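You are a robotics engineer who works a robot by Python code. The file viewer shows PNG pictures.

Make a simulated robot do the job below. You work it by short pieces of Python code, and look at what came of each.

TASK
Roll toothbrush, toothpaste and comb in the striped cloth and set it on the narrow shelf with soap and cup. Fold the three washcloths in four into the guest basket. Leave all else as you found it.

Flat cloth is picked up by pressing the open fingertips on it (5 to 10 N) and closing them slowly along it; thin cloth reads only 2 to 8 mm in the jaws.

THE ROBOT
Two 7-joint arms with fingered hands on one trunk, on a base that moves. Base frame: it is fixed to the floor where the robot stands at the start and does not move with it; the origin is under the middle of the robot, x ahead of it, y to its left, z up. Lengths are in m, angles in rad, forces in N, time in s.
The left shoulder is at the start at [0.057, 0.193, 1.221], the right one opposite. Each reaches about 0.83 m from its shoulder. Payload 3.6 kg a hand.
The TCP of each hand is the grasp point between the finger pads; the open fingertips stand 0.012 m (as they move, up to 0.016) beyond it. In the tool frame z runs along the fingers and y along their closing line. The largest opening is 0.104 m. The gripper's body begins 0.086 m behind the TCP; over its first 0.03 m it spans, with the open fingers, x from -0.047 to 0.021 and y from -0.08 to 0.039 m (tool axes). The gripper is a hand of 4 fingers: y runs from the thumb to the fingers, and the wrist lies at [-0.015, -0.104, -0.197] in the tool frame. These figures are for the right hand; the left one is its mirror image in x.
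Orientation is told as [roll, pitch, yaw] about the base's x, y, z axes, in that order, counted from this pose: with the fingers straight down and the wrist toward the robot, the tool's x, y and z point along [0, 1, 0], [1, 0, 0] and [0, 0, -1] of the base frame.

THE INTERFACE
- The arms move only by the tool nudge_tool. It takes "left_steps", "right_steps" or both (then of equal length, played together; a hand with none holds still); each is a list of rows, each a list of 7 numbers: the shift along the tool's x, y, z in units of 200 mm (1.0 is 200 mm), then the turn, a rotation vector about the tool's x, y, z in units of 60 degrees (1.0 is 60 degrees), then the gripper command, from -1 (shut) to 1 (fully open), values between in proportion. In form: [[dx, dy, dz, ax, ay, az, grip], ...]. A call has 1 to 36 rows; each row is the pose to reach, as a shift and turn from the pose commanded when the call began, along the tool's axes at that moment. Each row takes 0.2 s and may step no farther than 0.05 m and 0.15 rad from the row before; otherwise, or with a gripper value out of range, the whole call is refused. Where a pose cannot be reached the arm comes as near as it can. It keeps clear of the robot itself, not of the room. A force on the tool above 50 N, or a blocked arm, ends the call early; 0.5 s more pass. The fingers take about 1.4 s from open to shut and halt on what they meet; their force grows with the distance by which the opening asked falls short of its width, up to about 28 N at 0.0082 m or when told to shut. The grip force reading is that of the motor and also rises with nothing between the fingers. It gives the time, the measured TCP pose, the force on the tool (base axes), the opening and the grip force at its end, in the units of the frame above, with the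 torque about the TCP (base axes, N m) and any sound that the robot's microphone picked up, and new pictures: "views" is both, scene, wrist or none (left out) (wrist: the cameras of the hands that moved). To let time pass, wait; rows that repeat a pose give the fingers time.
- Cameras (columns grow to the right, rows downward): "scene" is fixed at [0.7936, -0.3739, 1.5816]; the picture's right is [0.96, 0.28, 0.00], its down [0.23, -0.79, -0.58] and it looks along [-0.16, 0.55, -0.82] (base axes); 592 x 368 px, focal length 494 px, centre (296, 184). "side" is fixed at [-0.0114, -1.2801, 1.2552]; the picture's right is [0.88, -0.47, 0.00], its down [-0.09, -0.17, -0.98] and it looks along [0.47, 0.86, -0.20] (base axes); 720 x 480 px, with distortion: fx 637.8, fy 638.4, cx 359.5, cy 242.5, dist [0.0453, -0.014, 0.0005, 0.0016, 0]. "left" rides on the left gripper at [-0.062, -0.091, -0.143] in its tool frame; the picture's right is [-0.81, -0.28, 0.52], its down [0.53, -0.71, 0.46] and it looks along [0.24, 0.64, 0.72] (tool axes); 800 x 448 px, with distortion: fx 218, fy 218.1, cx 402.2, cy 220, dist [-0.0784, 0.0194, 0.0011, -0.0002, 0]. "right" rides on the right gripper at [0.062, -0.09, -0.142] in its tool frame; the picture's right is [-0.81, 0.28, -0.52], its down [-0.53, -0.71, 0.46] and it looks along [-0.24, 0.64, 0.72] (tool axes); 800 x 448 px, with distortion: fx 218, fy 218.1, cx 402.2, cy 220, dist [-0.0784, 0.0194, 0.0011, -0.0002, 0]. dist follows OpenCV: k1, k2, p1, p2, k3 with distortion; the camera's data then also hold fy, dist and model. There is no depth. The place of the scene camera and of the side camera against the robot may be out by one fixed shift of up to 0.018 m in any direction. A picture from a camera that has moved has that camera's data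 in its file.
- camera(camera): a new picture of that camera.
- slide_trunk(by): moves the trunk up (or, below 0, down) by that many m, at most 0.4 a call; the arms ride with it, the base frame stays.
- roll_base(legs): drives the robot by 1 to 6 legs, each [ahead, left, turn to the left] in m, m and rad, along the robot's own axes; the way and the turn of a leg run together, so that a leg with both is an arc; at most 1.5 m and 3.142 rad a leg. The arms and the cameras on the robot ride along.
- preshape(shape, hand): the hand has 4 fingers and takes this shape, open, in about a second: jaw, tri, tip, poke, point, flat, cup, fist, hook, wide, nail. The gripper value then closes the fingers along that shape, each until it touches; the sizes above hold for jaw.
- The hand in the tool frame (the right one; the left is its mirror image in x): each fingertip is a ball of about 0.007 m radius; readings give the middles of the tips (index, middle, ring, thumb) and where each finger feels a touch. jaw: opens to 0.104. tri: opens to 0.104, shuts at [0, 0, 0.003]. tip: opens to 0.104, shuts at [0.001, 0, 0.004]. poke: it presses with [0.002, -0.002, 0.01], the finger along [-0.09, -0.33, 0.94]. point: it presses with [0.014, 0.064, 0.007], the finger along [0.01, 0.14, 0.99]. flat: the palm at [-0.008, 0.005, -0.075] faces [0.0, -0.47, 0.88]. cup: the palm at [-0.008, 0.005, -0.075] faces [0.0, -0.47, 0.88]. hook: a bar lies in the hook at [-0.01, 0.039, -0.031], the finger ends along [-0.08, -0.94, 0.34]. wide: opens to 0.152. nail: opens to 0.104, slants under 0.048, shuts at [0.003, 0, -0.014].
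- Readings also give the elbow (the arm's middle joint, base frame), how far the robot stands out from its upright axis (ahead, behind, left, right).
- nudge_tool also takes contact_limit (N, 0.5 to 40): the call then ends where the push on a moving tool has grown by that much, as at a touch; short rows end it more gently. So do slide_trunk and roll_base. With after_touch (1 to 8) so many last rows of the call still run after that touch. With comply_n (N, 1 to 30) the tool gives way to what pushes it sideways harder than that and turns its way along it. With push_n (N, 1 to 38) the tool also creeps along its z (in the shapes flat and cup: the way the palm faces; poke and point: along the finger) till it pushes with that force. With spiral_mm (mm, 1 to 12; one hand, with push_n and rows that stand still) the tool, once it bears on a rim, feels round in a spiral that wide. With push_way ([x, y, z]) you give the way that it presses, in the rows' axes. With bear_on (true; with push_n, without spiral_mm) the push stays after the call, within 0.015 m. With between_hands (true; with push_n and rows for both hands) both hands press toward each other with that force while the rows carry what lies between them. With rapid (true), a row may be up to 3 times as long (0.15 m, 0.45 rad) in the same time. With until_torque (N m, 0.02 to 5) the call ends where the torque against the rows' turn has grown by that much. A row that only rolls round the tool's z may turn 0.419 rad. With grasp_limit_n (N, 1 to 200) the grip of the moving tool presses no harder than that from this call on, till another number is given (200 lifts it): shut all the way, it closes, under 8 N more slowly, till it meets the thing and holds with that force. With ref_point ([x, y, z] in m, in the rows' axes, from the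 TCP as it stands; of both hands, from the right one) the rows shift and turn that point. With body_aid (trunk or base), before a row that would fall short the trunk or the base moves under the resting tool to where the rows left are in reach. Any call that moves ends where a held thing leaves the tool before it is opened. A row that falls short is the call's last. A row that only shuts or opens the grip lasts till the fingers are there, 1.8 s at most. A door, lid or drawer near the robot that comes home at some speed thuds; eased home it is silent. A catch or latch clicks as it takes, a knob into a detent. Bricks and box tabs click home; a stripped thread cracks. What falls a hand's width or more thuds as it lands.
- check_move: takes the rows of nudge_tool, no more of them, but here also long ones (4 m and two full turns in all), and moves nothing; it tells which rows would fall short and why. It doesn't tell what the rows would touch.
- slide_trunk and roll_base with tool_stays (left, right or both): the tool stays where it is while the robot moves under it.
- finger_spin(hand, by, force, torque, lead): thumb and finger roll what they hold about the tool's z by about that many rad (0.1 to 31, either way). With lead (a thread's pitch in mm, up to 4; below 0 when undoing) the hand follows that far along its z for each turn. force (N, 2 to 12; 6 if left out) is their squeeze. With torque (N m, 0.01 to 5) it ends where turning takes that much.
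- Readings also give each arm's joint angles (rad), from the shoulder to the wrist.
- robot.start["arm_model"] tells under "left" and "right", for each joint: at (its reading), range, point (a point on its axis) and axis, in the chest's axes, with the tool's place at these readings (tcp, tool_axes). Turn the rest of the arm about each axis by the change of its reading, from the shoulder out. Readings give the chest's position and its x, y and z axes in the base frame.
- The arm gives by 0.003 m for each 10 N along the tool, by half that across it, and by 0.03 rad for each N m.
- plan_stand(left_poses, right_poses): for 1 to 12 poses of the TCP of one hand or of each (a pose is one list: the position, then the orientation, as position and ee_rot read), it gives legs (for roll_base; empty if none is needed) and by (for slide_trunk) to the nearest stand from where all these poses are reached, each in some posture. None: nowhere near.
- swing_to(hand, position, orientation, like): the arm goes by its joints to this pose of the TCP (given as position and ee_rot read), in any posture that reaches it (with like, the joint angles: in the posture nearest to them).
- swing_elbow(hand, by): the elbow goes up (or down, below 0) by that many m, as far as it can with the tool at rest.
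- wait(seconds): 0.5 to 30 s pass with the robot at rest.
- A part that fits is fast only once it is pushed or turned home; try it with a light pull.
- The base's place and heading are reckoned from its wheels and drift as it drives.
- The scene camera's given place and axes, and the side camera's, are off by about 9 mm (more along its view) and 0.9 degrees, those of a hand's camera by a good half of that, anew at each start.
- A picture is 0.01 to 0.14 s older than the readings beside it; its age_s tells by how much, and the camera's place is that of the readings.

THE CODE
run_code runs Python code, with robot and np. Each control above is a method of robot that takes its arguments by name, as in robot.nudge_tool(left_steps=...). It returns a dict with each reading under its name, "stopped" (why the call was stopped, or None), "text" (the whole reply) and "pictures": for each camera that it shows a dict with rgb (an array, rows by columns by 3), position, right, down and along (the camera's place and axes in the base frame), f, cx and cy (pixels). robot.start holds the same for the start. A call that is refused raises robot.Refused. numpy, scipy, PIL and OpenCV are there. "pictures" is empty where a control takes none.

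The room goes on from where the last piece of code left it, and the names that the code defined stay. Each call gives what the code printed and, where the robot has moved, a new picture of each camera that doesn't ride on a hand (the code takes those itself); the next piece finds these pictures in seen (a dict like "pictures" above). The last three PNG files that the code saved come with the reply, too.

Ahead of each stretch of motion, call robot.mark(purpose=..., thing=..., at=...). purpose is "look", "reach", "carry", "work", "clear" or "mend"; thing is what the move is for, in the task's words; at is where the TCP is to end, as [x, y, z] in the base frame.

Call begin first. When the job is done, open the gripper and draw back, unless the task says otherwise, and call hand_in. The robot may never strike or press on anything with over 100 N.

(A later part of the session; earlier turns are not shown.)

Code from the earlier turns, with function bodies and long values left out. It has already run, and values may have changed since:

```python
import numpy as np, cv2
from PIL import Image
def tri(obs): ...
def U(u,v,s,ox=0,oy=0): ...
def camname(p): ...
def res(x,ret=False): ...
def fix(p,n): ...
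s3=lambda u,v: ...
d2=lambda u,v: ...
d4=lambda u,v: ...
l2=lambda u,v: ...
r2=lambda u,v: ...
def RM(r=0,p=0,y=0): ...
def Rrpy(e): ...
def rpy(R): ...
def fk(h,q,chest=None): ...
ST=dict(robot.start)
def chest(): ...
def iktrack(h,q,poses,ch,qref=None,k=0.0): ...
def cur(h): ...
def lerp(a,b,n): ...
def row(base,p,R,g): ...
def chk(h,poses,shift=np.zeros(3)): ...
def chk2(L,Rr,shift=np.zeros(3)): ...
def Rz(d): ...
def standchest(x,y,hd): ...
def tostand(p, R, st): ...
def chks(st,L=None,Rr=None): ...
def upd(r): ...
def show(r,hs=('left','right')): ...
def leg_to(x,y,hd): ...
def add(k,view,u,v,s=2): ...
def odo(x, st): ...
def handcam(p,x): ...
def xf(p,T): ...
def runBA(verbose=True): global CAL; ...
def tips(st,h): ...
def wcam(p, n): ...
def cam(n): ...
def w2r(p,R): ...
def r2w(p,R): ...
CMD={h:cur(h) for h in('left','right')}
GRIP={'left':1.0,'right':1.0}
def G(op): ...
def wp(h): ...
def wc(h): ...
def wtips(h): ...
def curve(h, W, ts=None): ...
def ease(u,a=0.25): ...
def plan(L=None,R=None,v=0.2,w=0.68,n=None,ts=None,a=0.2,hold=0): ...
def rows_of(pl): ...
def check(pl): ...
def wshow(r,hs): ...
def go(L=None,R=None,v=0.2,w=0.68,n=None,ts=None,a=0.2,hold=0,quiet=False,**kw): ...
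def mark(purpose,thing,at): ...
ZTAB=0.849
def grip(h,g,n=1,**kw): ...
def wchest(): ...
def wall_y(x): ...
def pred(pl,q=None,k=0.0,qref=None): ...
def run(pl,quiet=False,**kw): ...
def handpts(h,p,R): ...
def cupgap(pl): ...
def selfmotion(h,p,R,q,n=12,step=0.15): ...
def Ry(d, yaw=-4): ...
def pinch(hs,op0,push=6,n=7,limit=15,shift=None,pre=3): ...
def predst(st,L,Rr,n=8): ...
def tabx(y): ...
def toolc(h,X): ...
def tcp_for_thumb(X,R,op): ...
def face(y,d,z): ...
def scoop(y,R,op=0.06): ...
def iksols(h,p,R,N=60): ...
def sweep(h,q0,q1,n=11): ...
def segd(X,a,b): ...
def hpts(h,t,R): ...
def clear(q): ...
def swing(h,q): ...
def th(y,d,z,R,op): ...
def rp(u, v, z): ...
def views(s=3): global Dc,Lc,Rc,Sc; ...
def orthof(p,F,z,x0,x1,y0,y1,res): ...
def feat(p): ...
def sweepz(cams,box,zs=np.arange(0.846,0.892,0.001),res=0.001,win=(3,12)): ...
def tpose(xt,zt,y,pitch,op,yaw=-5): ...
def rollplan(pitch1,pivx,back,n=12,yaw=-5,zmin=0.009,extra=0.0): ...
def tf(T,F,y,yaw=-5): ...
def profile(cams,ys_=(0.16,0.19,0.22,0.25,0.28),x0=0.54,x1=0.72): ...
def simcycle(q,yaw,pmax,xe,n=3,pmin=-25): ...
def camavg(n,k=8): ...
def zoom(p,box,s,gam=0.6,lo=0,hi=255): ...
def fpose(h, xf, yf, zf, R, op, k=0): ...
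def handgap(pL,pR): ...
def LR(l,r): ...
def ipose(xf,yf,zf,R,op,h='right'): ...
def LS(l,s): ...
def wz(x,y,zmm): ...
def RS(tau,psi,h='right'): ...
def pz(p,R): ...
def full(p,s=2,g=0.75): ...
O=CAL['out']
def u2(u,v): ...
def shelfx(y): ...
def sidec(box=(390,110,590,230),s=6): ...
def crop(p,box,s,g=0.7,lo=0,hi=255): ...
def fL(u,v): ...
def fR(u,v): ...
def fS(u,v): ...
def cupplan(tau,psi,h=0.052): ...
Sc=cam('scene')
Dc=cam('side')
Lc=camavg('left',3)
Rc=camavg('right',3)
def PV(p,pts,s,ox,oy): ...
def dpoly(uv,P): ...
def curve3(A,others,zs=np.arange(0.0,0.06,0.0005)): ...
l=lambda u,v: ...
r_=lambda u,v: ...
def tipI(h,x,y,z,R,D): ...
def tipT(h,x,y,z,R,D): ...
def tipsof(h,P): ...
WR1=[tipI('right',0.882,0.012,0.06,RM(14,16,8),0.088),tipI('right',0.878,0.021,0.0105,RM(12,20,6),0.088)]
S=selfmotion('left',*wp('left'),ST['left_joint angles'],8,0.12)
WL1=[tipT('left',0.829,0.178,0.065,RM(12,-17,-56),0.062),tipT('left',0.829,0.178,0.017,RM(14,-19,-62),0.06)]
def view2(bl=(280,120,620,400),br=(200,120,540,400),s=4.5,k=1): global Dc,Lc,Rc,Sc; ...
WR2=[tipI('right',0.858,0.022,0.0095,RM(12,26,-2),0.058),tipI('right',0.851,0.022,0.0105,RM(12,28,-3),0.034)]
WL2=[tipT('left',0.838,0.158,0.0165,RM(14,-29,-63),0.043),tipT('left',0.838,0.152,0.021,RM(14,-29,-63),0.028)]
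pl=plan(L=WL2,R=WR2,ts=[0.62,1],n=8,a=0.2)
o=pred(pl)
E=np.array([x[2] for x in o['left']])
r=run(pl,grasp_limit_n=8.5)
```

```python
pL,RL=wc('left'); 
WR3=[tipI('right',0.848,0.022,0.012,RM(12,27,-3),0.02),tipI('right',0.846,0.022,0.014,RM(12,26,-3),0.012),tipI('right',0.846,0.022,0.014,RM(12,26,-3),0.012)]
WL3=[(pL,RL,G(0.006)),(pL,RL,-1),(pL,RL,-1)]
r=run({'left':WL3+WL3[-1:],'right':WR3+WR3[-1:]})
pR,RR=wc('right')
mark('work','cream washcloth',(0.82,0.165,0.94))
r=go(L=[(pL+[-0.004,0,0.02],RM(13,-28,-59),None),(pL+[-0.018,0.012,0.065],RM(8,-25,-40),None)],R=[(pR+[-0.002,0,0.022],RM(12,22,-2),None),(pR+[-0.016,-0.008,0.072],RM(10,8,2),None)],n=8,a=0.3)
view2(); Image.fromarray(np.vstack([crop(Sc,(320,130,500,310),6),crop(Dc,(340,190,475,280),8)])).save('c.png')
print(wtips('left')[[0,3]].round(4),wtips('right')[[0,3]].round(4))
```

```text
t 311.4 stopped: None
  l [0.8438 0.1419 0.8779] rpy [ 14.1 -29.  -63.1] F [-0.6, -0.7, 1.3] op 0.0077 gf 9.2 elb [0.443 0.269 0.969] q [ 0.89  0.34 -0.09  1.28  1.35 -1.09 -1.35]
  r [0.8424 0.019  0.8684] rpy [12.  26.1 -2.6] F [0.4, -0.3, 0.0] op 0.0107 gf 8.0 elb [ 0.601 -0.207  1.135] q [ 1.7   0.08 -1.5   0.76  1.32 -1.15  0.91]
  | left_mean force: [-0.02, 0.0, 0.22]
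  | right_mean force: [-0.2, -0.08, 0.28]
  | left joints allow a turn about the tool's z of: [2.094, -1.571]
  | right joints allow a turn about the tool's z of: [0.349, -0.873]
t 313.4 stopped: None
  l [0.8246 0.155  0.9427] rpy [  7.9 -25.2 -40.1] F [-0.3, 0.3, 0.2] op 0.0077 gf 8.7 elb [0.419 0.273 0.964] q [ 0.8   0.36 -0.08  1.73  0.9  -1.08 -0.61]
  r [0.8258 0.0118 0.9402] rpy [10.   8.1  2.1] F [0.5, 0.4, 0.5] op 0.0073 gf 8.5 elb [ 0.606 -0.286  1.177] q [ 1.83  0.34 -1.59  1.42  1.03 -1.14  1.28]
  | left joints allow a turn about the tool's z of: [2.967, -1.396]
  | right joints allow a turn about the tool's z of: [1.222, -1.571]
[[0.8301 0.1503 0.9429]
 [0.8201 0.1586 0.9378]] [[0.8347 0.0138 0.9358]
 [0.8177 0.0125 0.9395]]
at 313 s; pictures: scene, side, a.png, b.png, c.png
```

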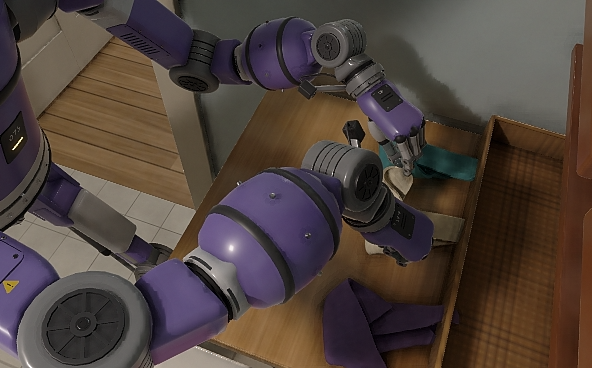

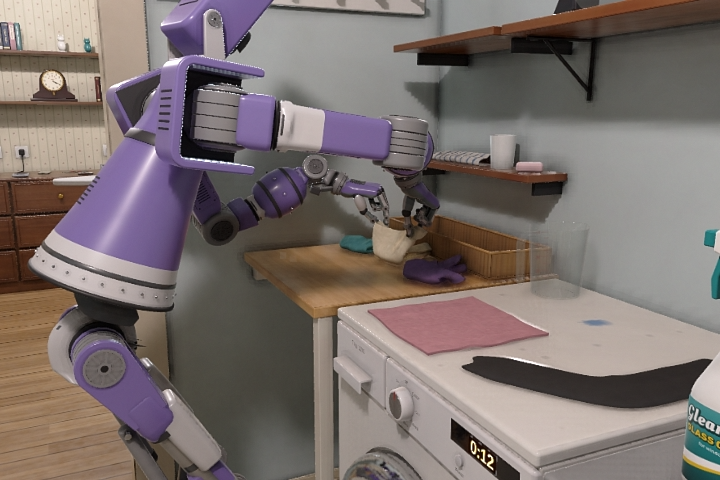

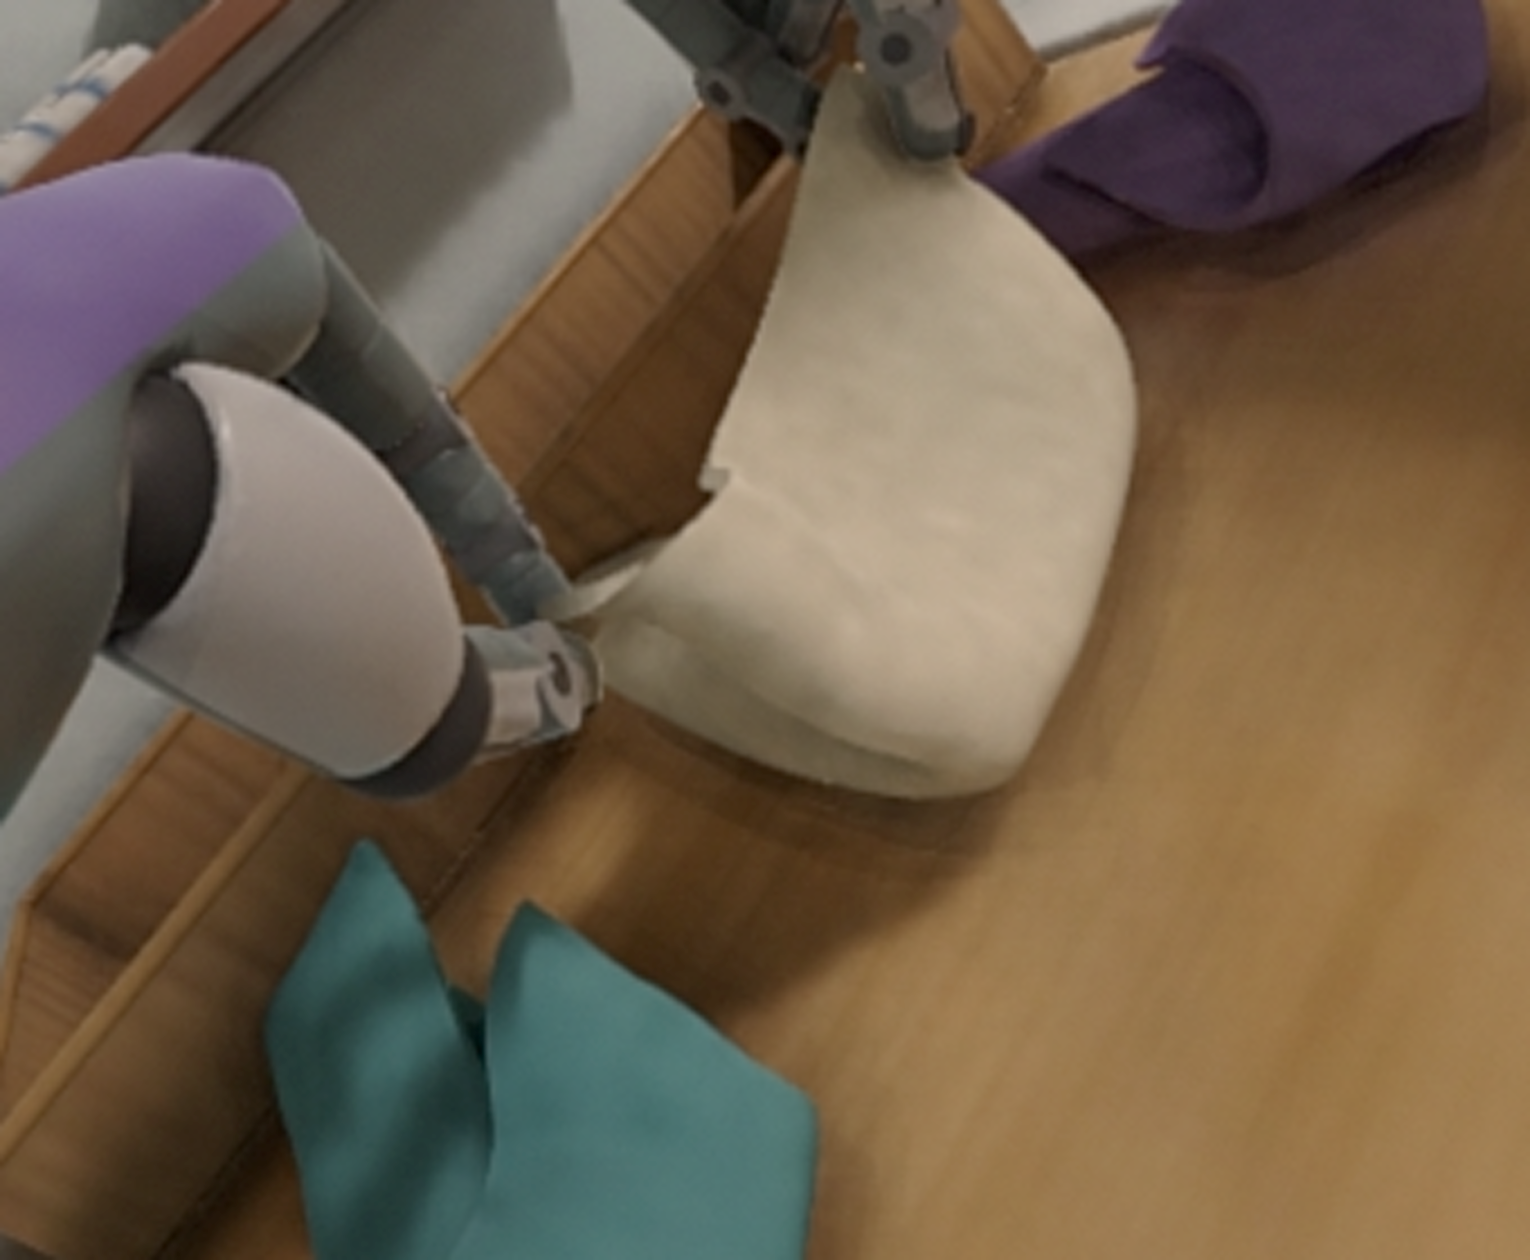

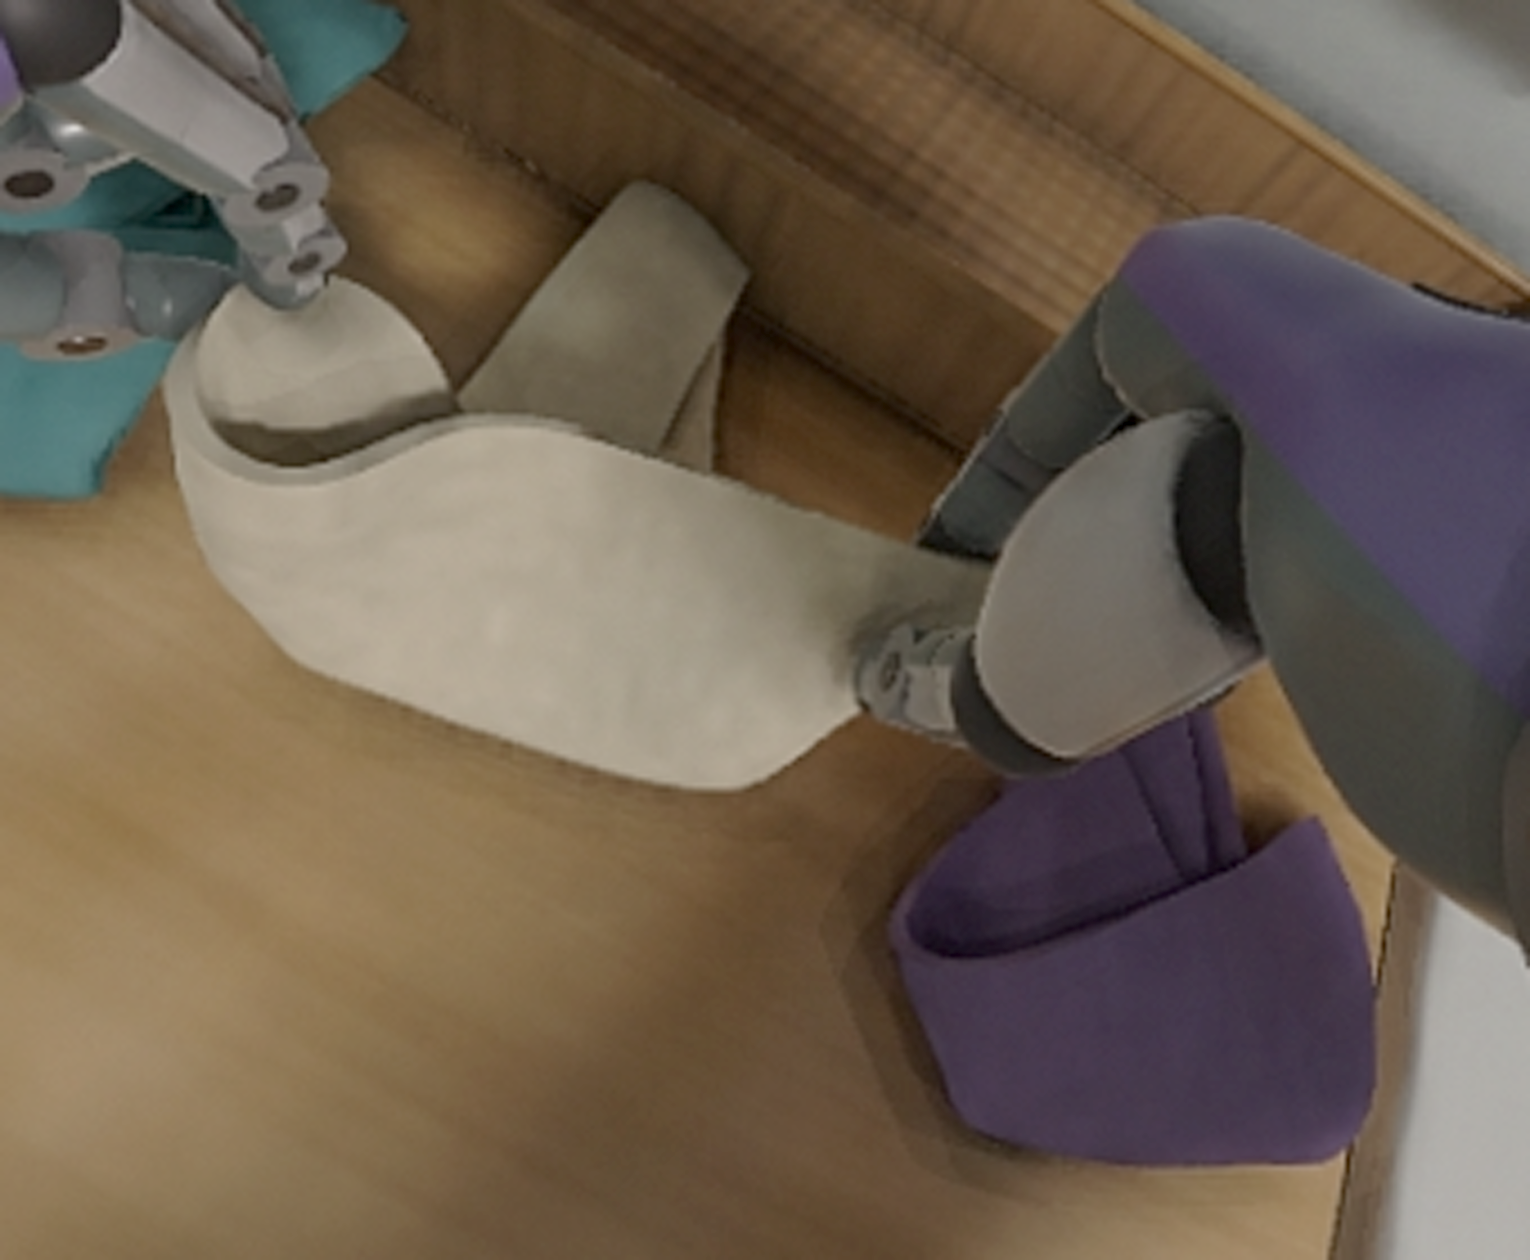

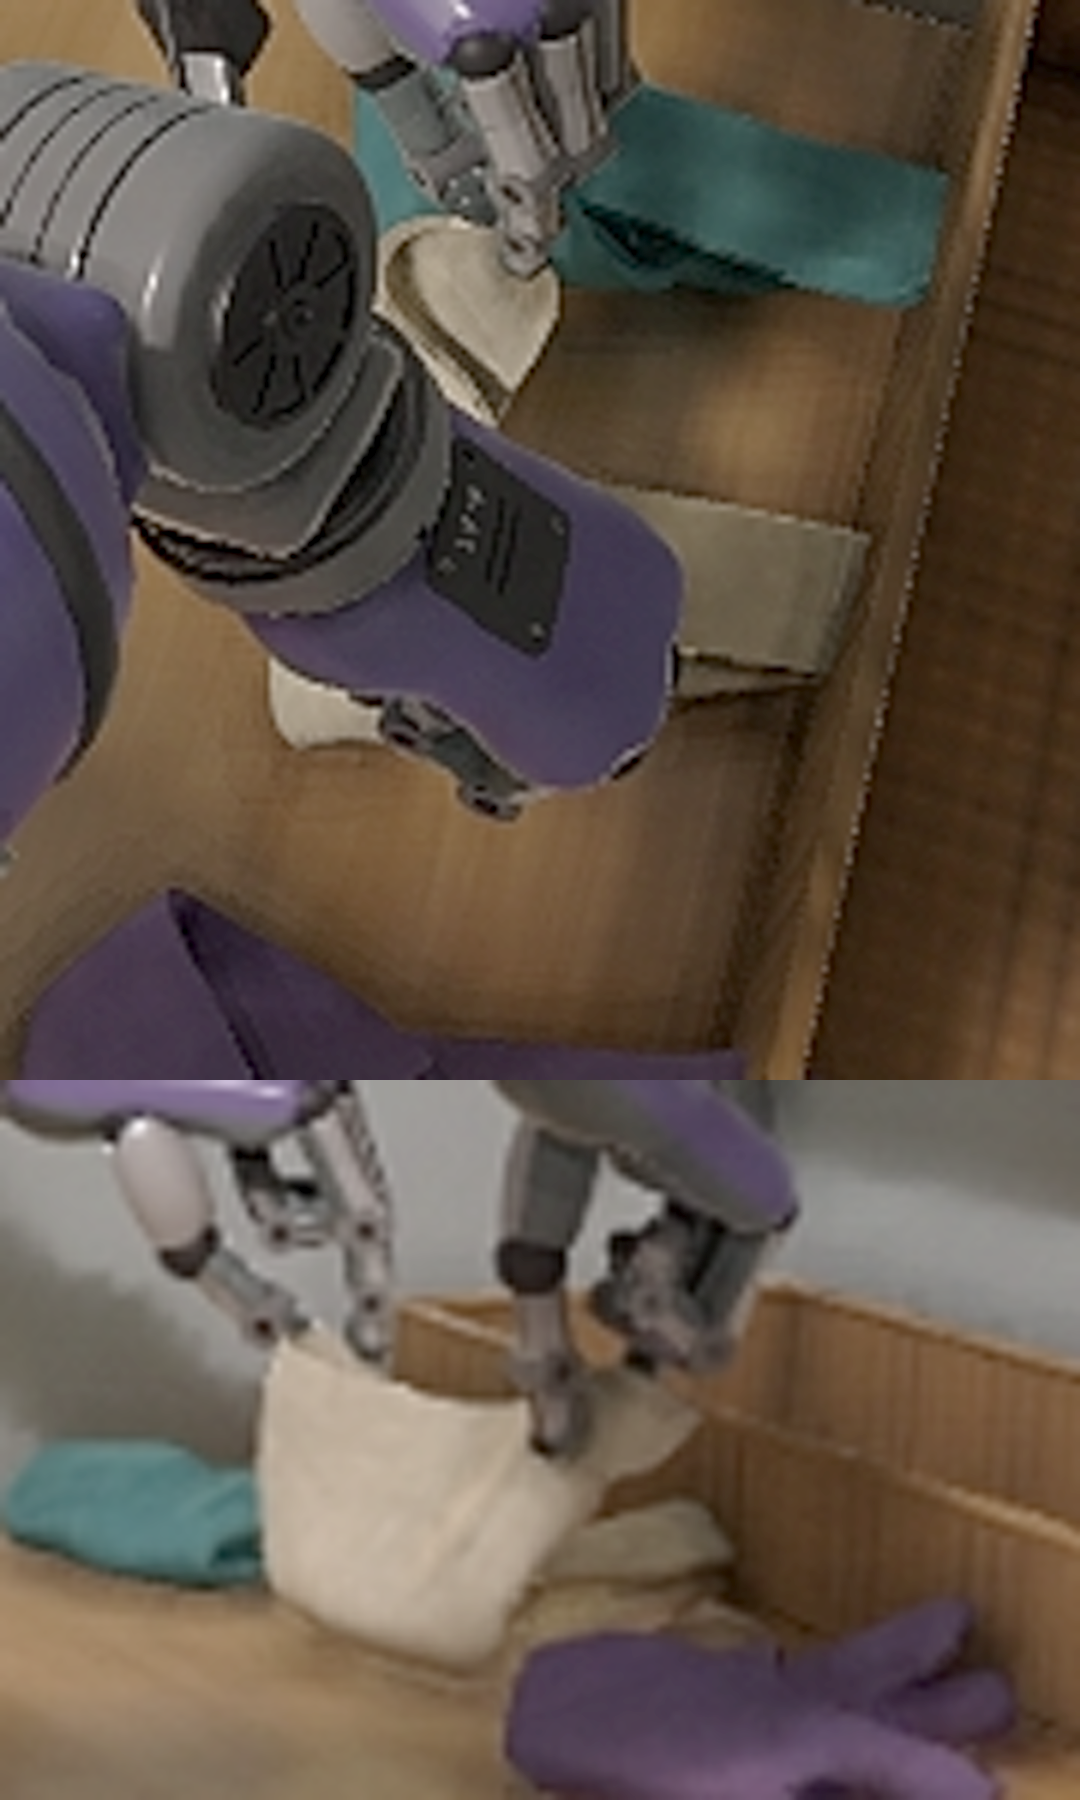

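```python
WL=[((0.815,0.172,1.02),RM(2,-25,-20),None),((0.795,0.186,1.14),RM(-3,-30,-8),None)]
WR=[((0.805,0.002,1.02),RM(7,-12,2),None),((0.782,-0.006,1.14),RM(3,-30,2),None)]
pl=plan(L=WL,R=WR,ts=[0.45,1],v=0.15,a=0.25); o=pred(pl); g_=min(handgap(a,b) for a,b in zip(pl['left'],pl['right'])); print(len(pl['left']),g_)
assert g_>0.015
r=run(pl)
def view3(s=2):
    global Lc,Rc,Sc,Dc
    Lc=cam('left'); Rc=cam('right'); Sc=cam('scene'); Dc=cam('side')
    Image.fromarray(full(Lc,s,0.8)).save('a.png'); Image.fromarray(full(Rc,s,0.7)).save('b.png')
view3(); Image.fromarray(np.vstack([crop(Sc,(280,60,520,310),4.5),crop(Dc,(290,130,470,300),6)])).save('c.png')
```

```text
left end q [ 1.06  0.31  0.03  2.14  0.5  -1.58  0.1 ] err 0.0002 elbow end [0.482 0.264 1.001] min wall gap elbow 0.049 wrist 0.052 min elbow z 0.959
right end q [ 2.13  0.47 -1.6   2.09  0.54 -1.57  1.66] err 0.0000 elbow end [ 0.594 -0.327  1.263] min wall gap elbow 0.602 wrist 0.346 min elbow z 1.176
10 0.050361302397831875
t 315.9 stopped: None
  l [0.7947 0.1832 1.1415] rpy [ -2.9 -29.9  -8.1] F [1.0, -0.9, -1.6] op 0.0072 gf 8.4 elb [0.482 0.261 1.003] q [ 1.05  0.3   0.03  2.14  0.48 -1.58  0.09]
  r [ 0.7822 -0.0069  1.1368] rpy [  2.9 -30.1   2.1] F [-0.9, 1.3, -0.6] op 0.0067 gf 8.7 elb [ 0.595 -0.327  1.262] q [ 2.11  0.47 -1.6   2.09  0.52 -1.57  1.66]
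  | left joints allow a turn about the tool's z of: [3.665, -1.222]
  | right joints allow a turn about the tool's z of: [1.571, -1.222]
at 316 s; pictures: scene, side, a.png, b.png
```

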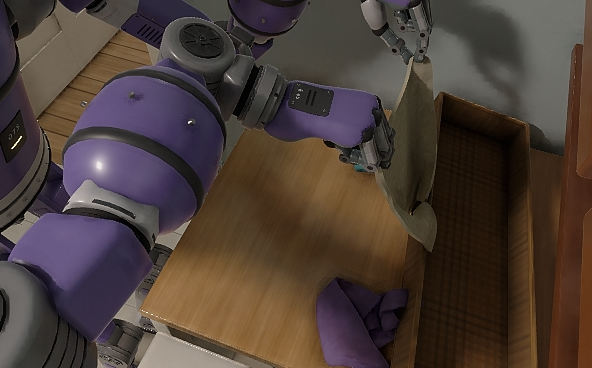

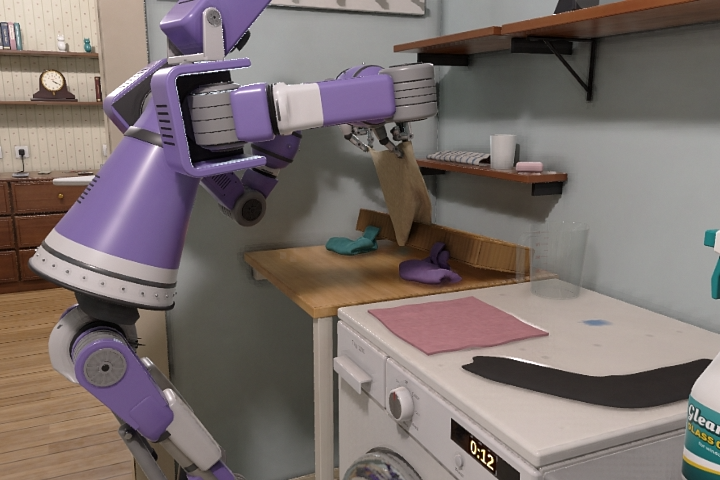

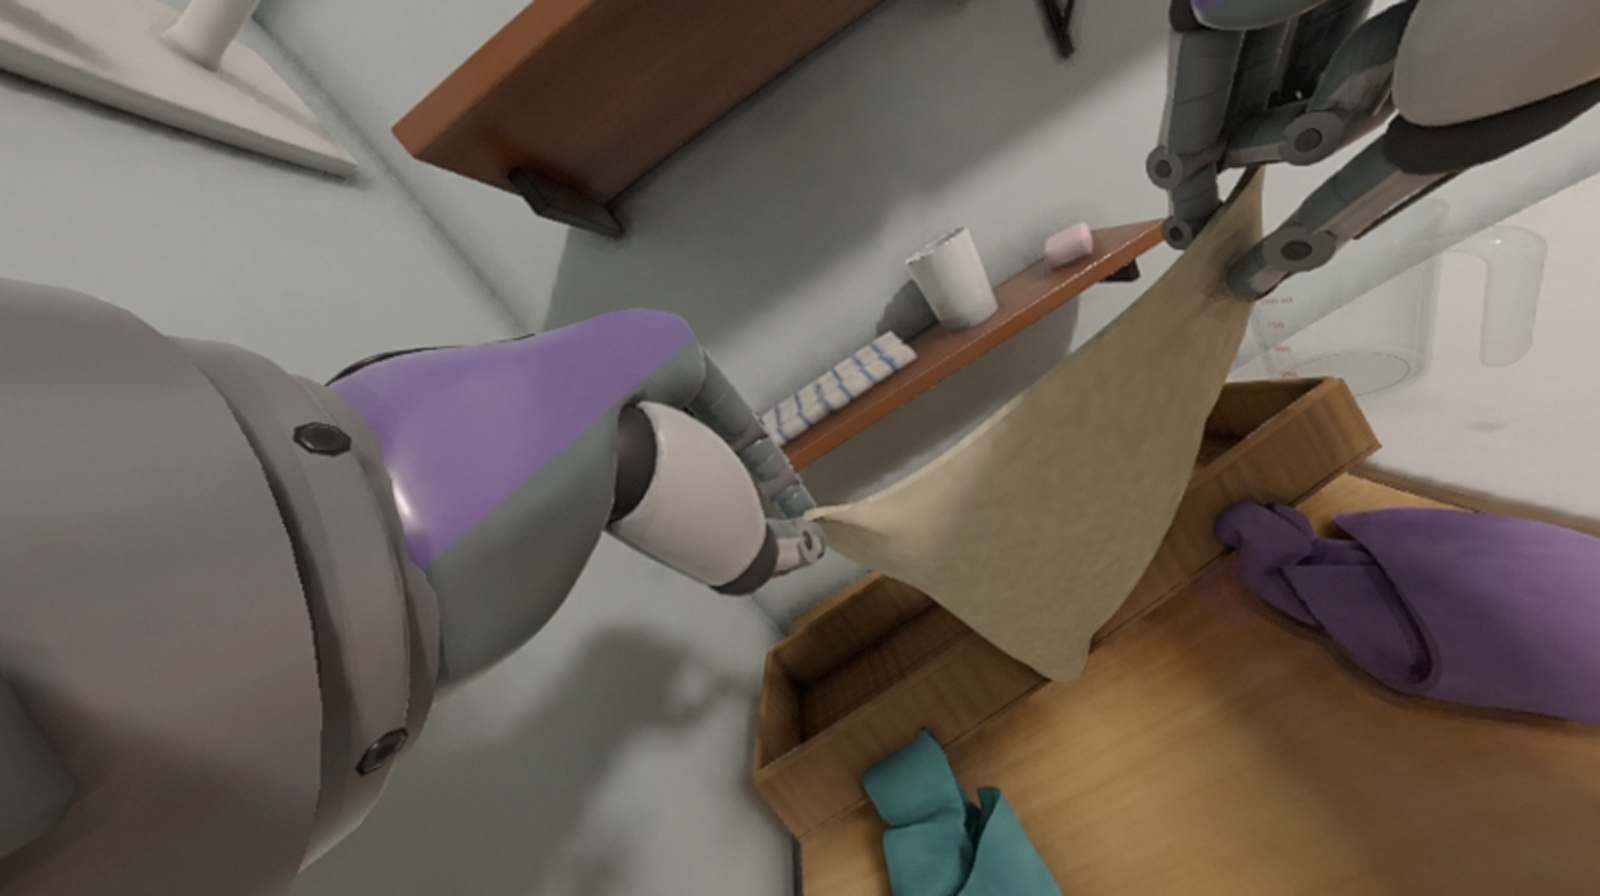

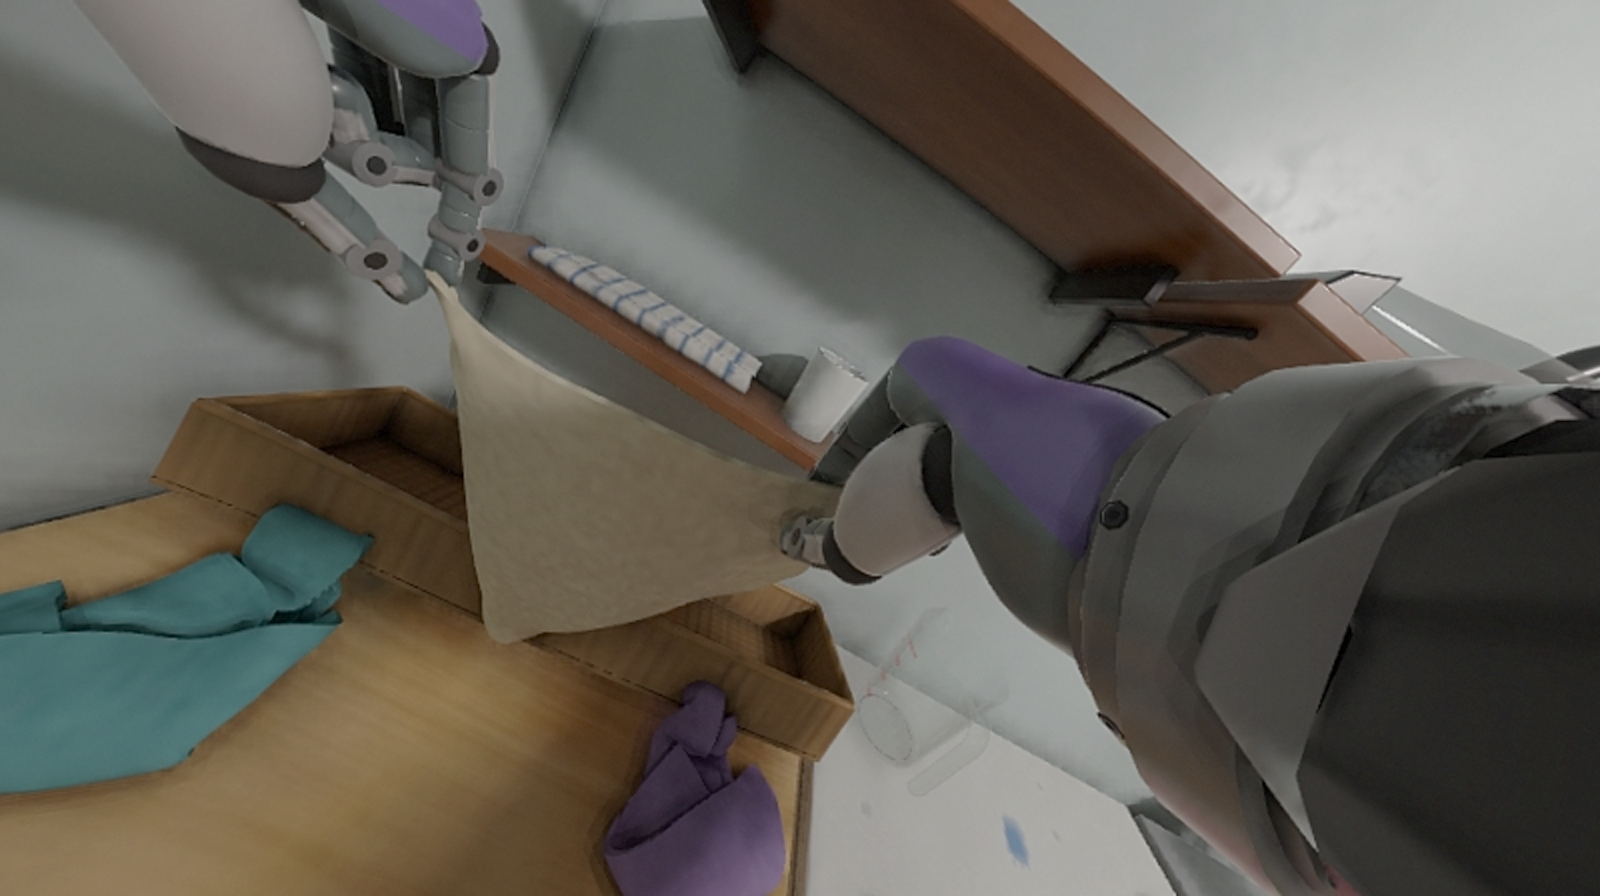

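```python
Sc=camavg('scene',4); Dc=camavg('side',4); Lc=camavg('left',2); Rc=camavg('right',2)
Image.fromarray(crop(Sc,(340,40,580,368),4.2,0.55)).save('a.png'); Image.fromarray(crop(Dc,(320,130,560,300),6.3,0.7)).save('b.png')
Image.fromarray(np.vstack([crop(Lc,(440,230,640,380),6,0.6),crop(Rc,(170,220,370,350),6,0.55)])).save('c.png')
```

```text
at 317 s; pictures: a.png, b.png, c.png
```

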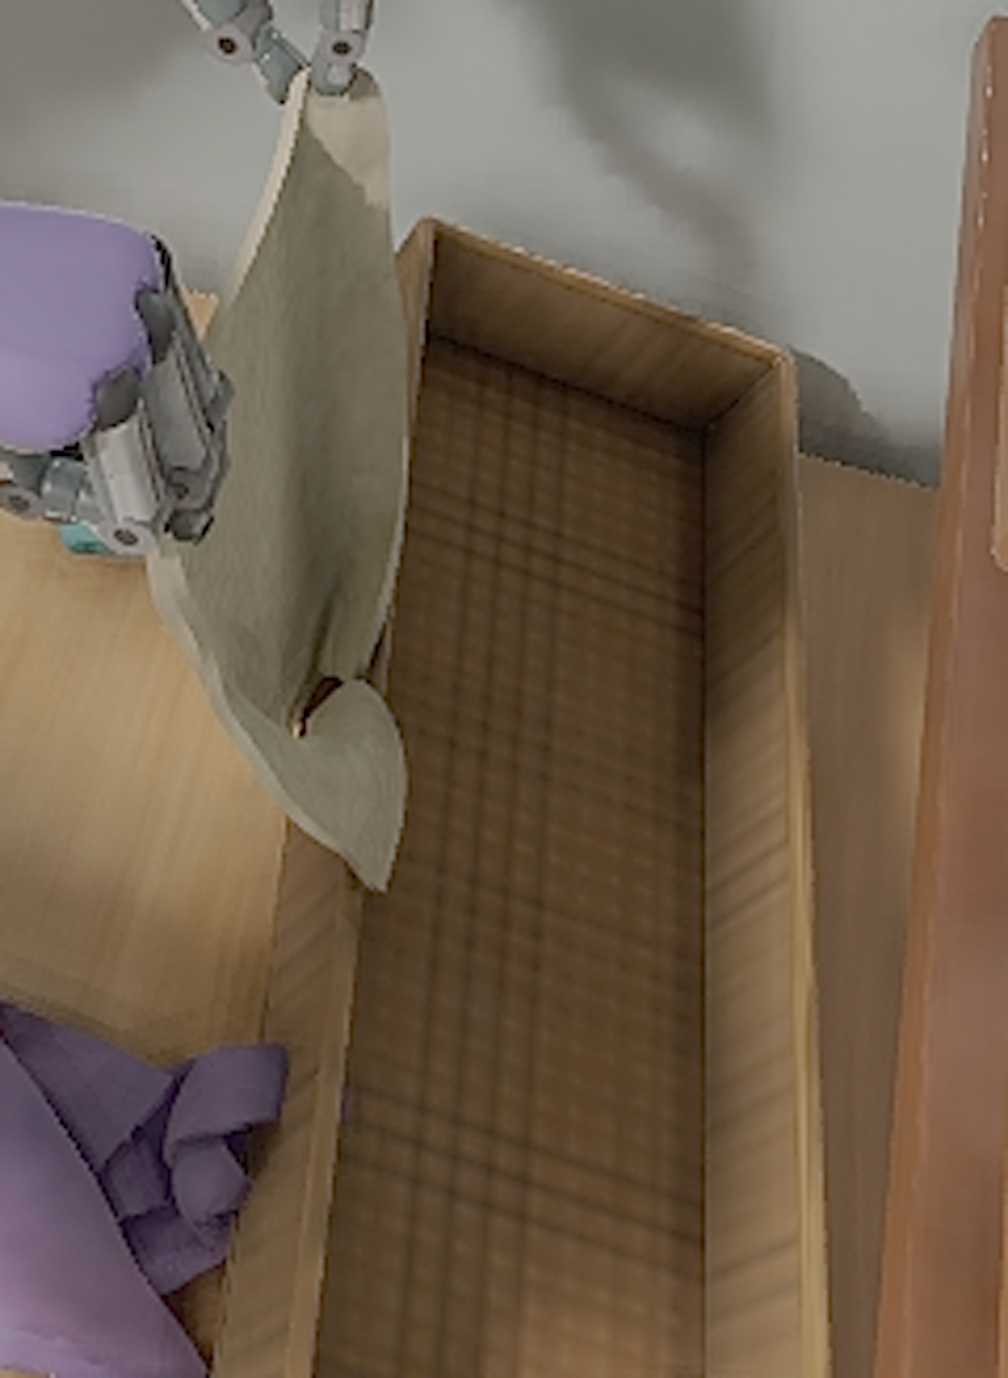

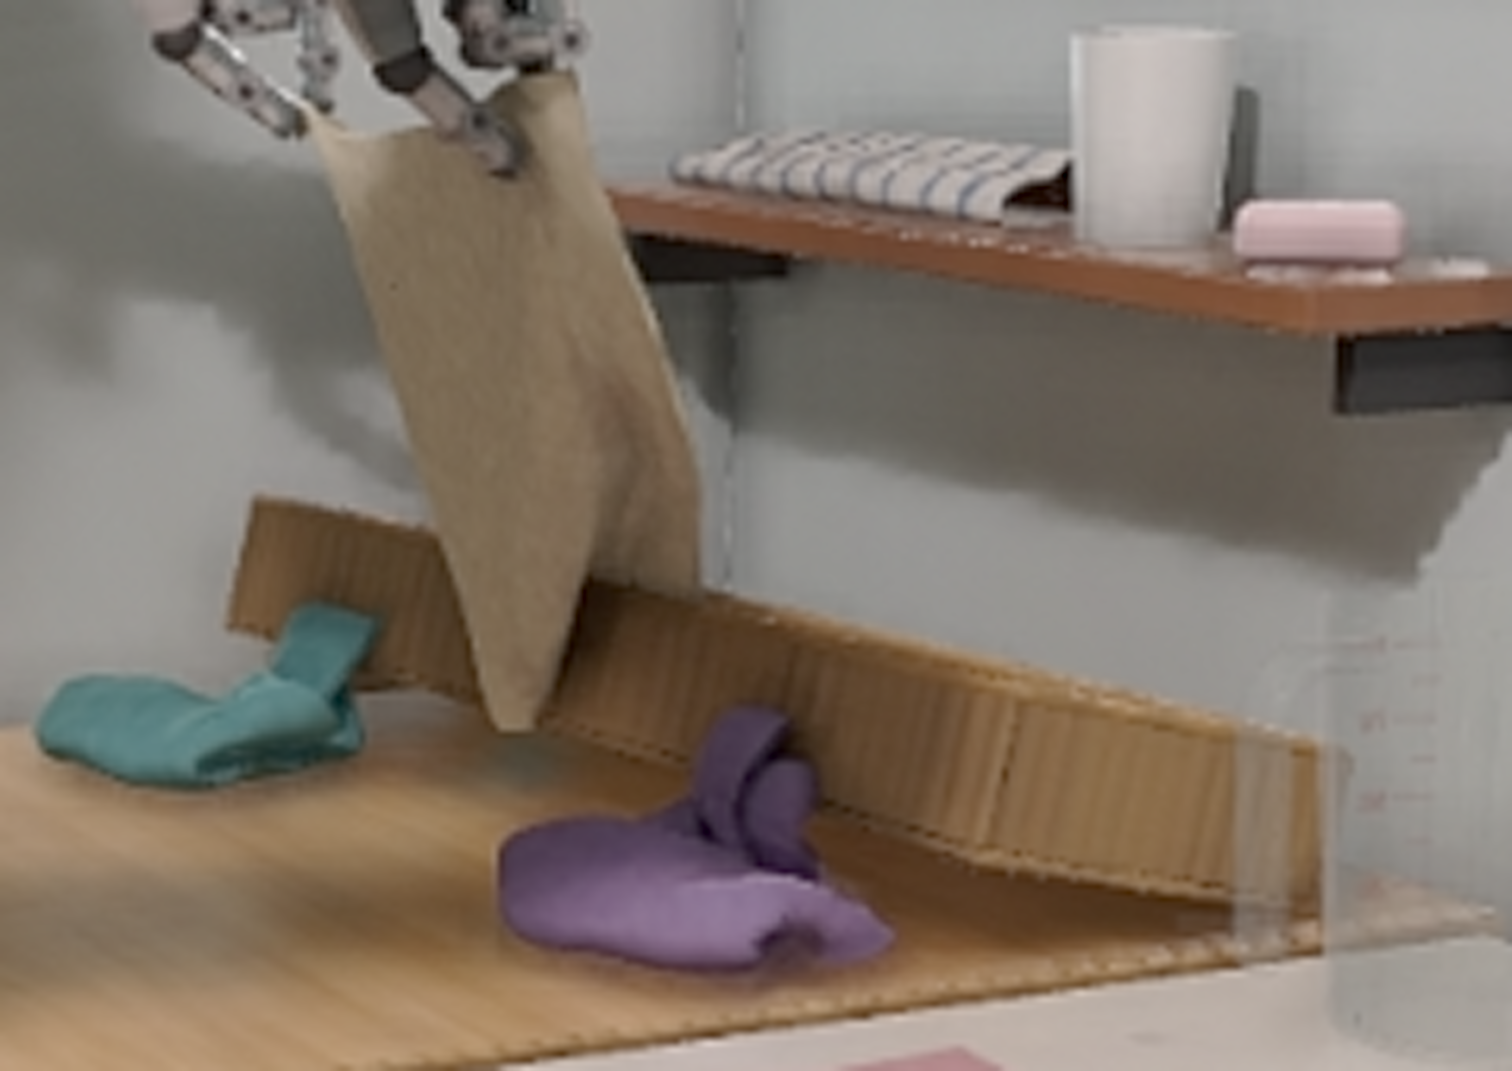

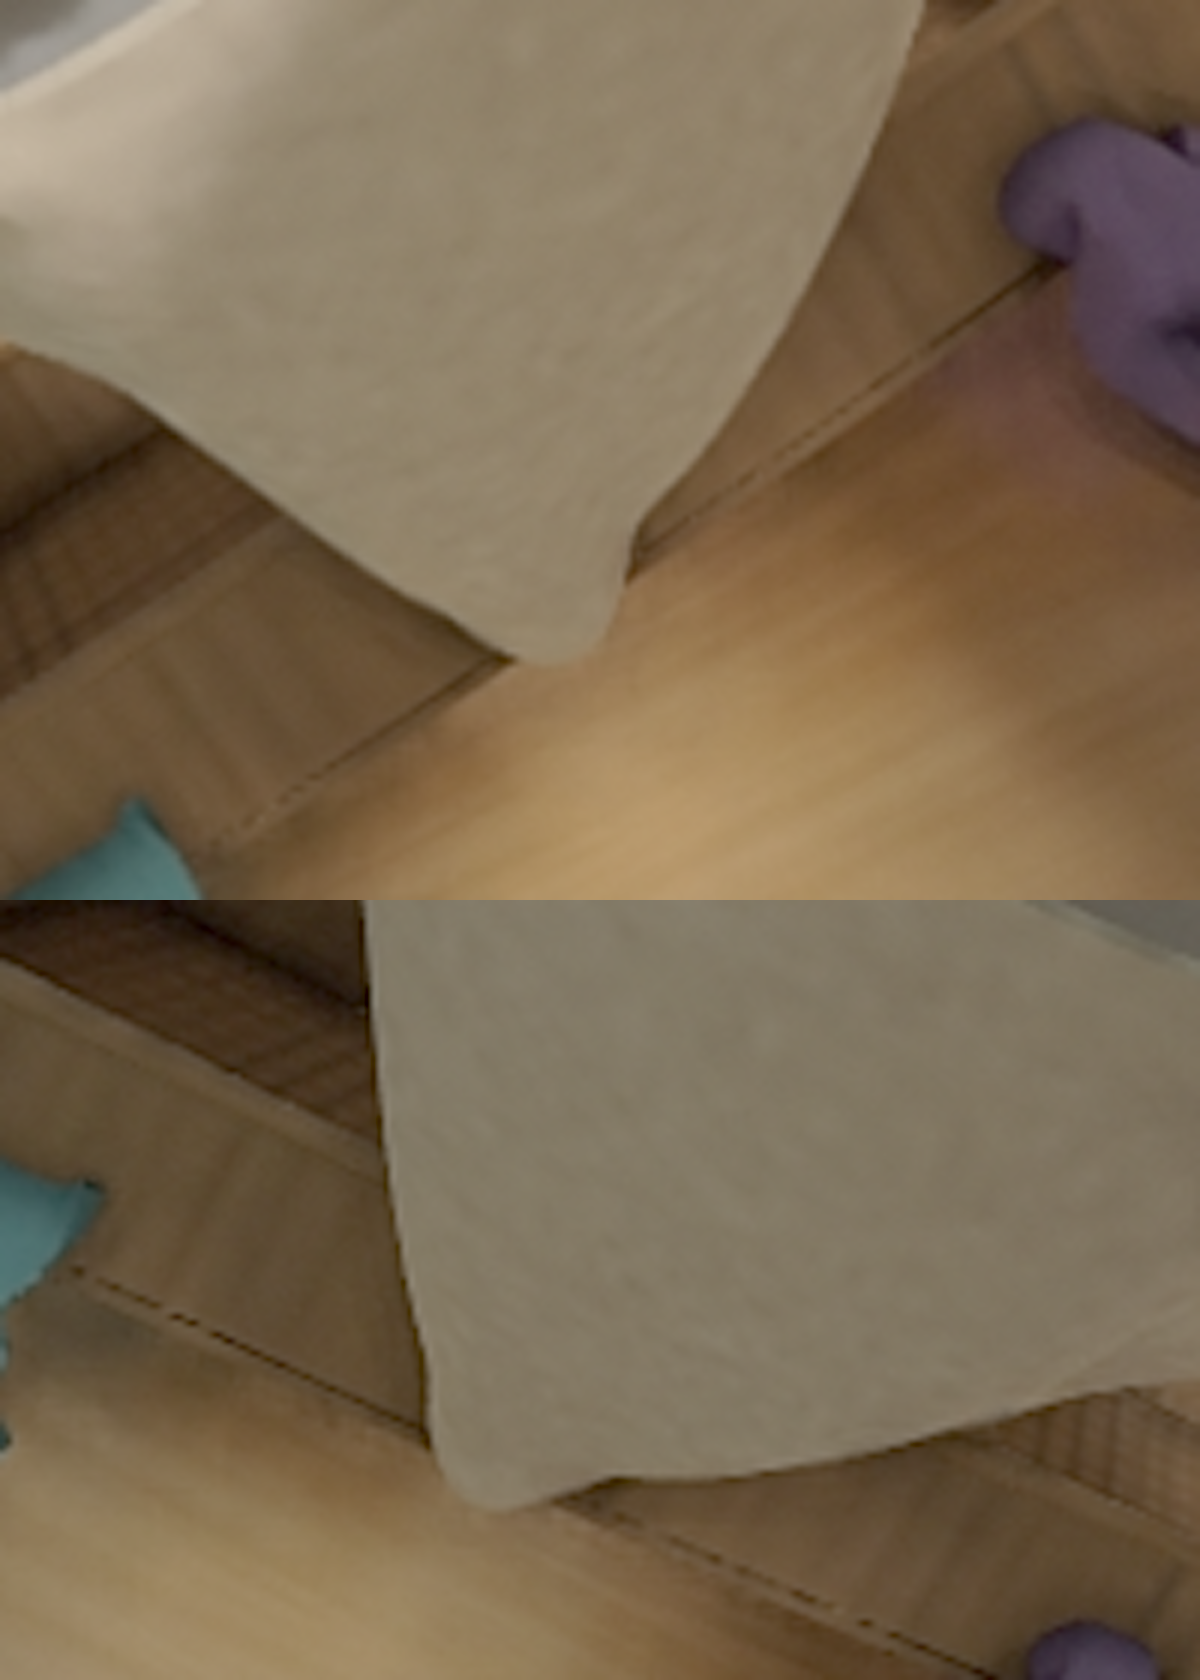

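```python
sa=lambda u,v:(Sc,*U(u,v,4.2,340,40)); db=lambda u,v:(Dc,*U(u,v,6.3,320,130)); lc=lambda u,v:(Lc,*U(u,v,6,440,230)); rc=lambda u,v:(Rc,*U(u,v-900,6,170,220)); lf=lambda u,v:(Lc,*u2(u,v)); rf=lambda u,v:(Rc,*u2(u,v))
for n,v in (('tip',[db(517,728),lc(560,665),rc(500,1508)]),('rimcross',[db(590,578),sa(300,735)]),('FL top',[sa(428,220),db(256,497),lf(755,771),rf(198,399)]),('FL bot',[db(229,625),lf(797,836),rf(151,481)]),('FR top',[db(1012,692),lf(1337,378),rf(853,708)]),('FR bot',[db(985,862),lf(1380,446),rf(822,760)]),('BL top',[sa(790,352),lf(768,650),rf(405,387)]),('BR top',[rf(818,604),db(1350,748)]),('tealtail',[db(378,622),lc(133,797),rc(105,1187)]),('purpletail',[db(760,707),lc(1090,120),rc(1090,1622)])):
    P,e=tri(v); print(n,(P-[0,0,ZTAB]).round(3),e)
print([ (k,(O[k][0]-[0,0,ZTAB]).round(3)) for k in ('baskFL','baskFR','baskBL','baskBR')])
r=upd(robot.wait(seconds=2.0)); wshow(r,['left','right'])
D2=camavg('side',3); Image.fromarray(np.vstack([crop(Dc,(320,190,560,300),6.3,0.7),crop(D2,(320,190,560,300),6.3,0.7)])).save('b.png')
```

```text
tip [0.856 0.105 0.036] [2.4, 5.7, 5.1]
rimcross [0.852 0.053 0.111] [4.5, 4.5]
FL top [0.862 0.336 0.104] [2.0, 2.5, 3.9, 2.4]
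FL bot [0.848 0.341 0.043] [0.2, 1.4, 1.4]
FR top [ 0.885 -0.175  0.102] [1.2, 0.9, 1.2]
FR bot [ 0.871 -0.18   0.043] [0.5, 2.0, 2.5]
BL top [1.025 0.343 0.065] [0.7, 0.7, 0.7]
BR top [ 1.051 -0.166  0.062] [0.6, 0.6]
tealtail [0.858 0.215 0.067] [3.9, 1.5, 2.5]
purpletail [ 0.864 -0.053  0.079] [3.5, 8.8, 8.9]
[('baskFL', array([0.963, 0.343, 0.067])), ('baskFR', array([ 0.917, -0.169,  0.07 ])), ('baskBL', array([1.127, 0.327, 0.065])), ('baskBR', array([ 1.086, -0.183,  0.064]))]
t 318.9 stopped: None
  l [0.7946 0.1835 1.1419] rpy [ -2.9 -29.8  -8.2] F [0.8, -0.3, -0.4] op 0.0072 gf 8.5 elb [0.482 0.261 1.003] q [ 1.05  0.3   0.03  2.14  0.48 -1.58  0.09]
  r [ 0.7824 -0.0068  1.1364] rpy [  3.  -30.    2.1] F [-0.1, 0.9, -0.3] op 0.0067 gf 8.8 elb [ 0.595 -0.327  1.262] q [ 2.11  0.47 -1.6   2.09  0.52 -1.57  1.66]
  | left_mean force: [0.03, -0.98, -1.15]
  | right_mean force: [0.23, 0.82, -0.65]
at 319 s; pictures: scene, side, b.png
```

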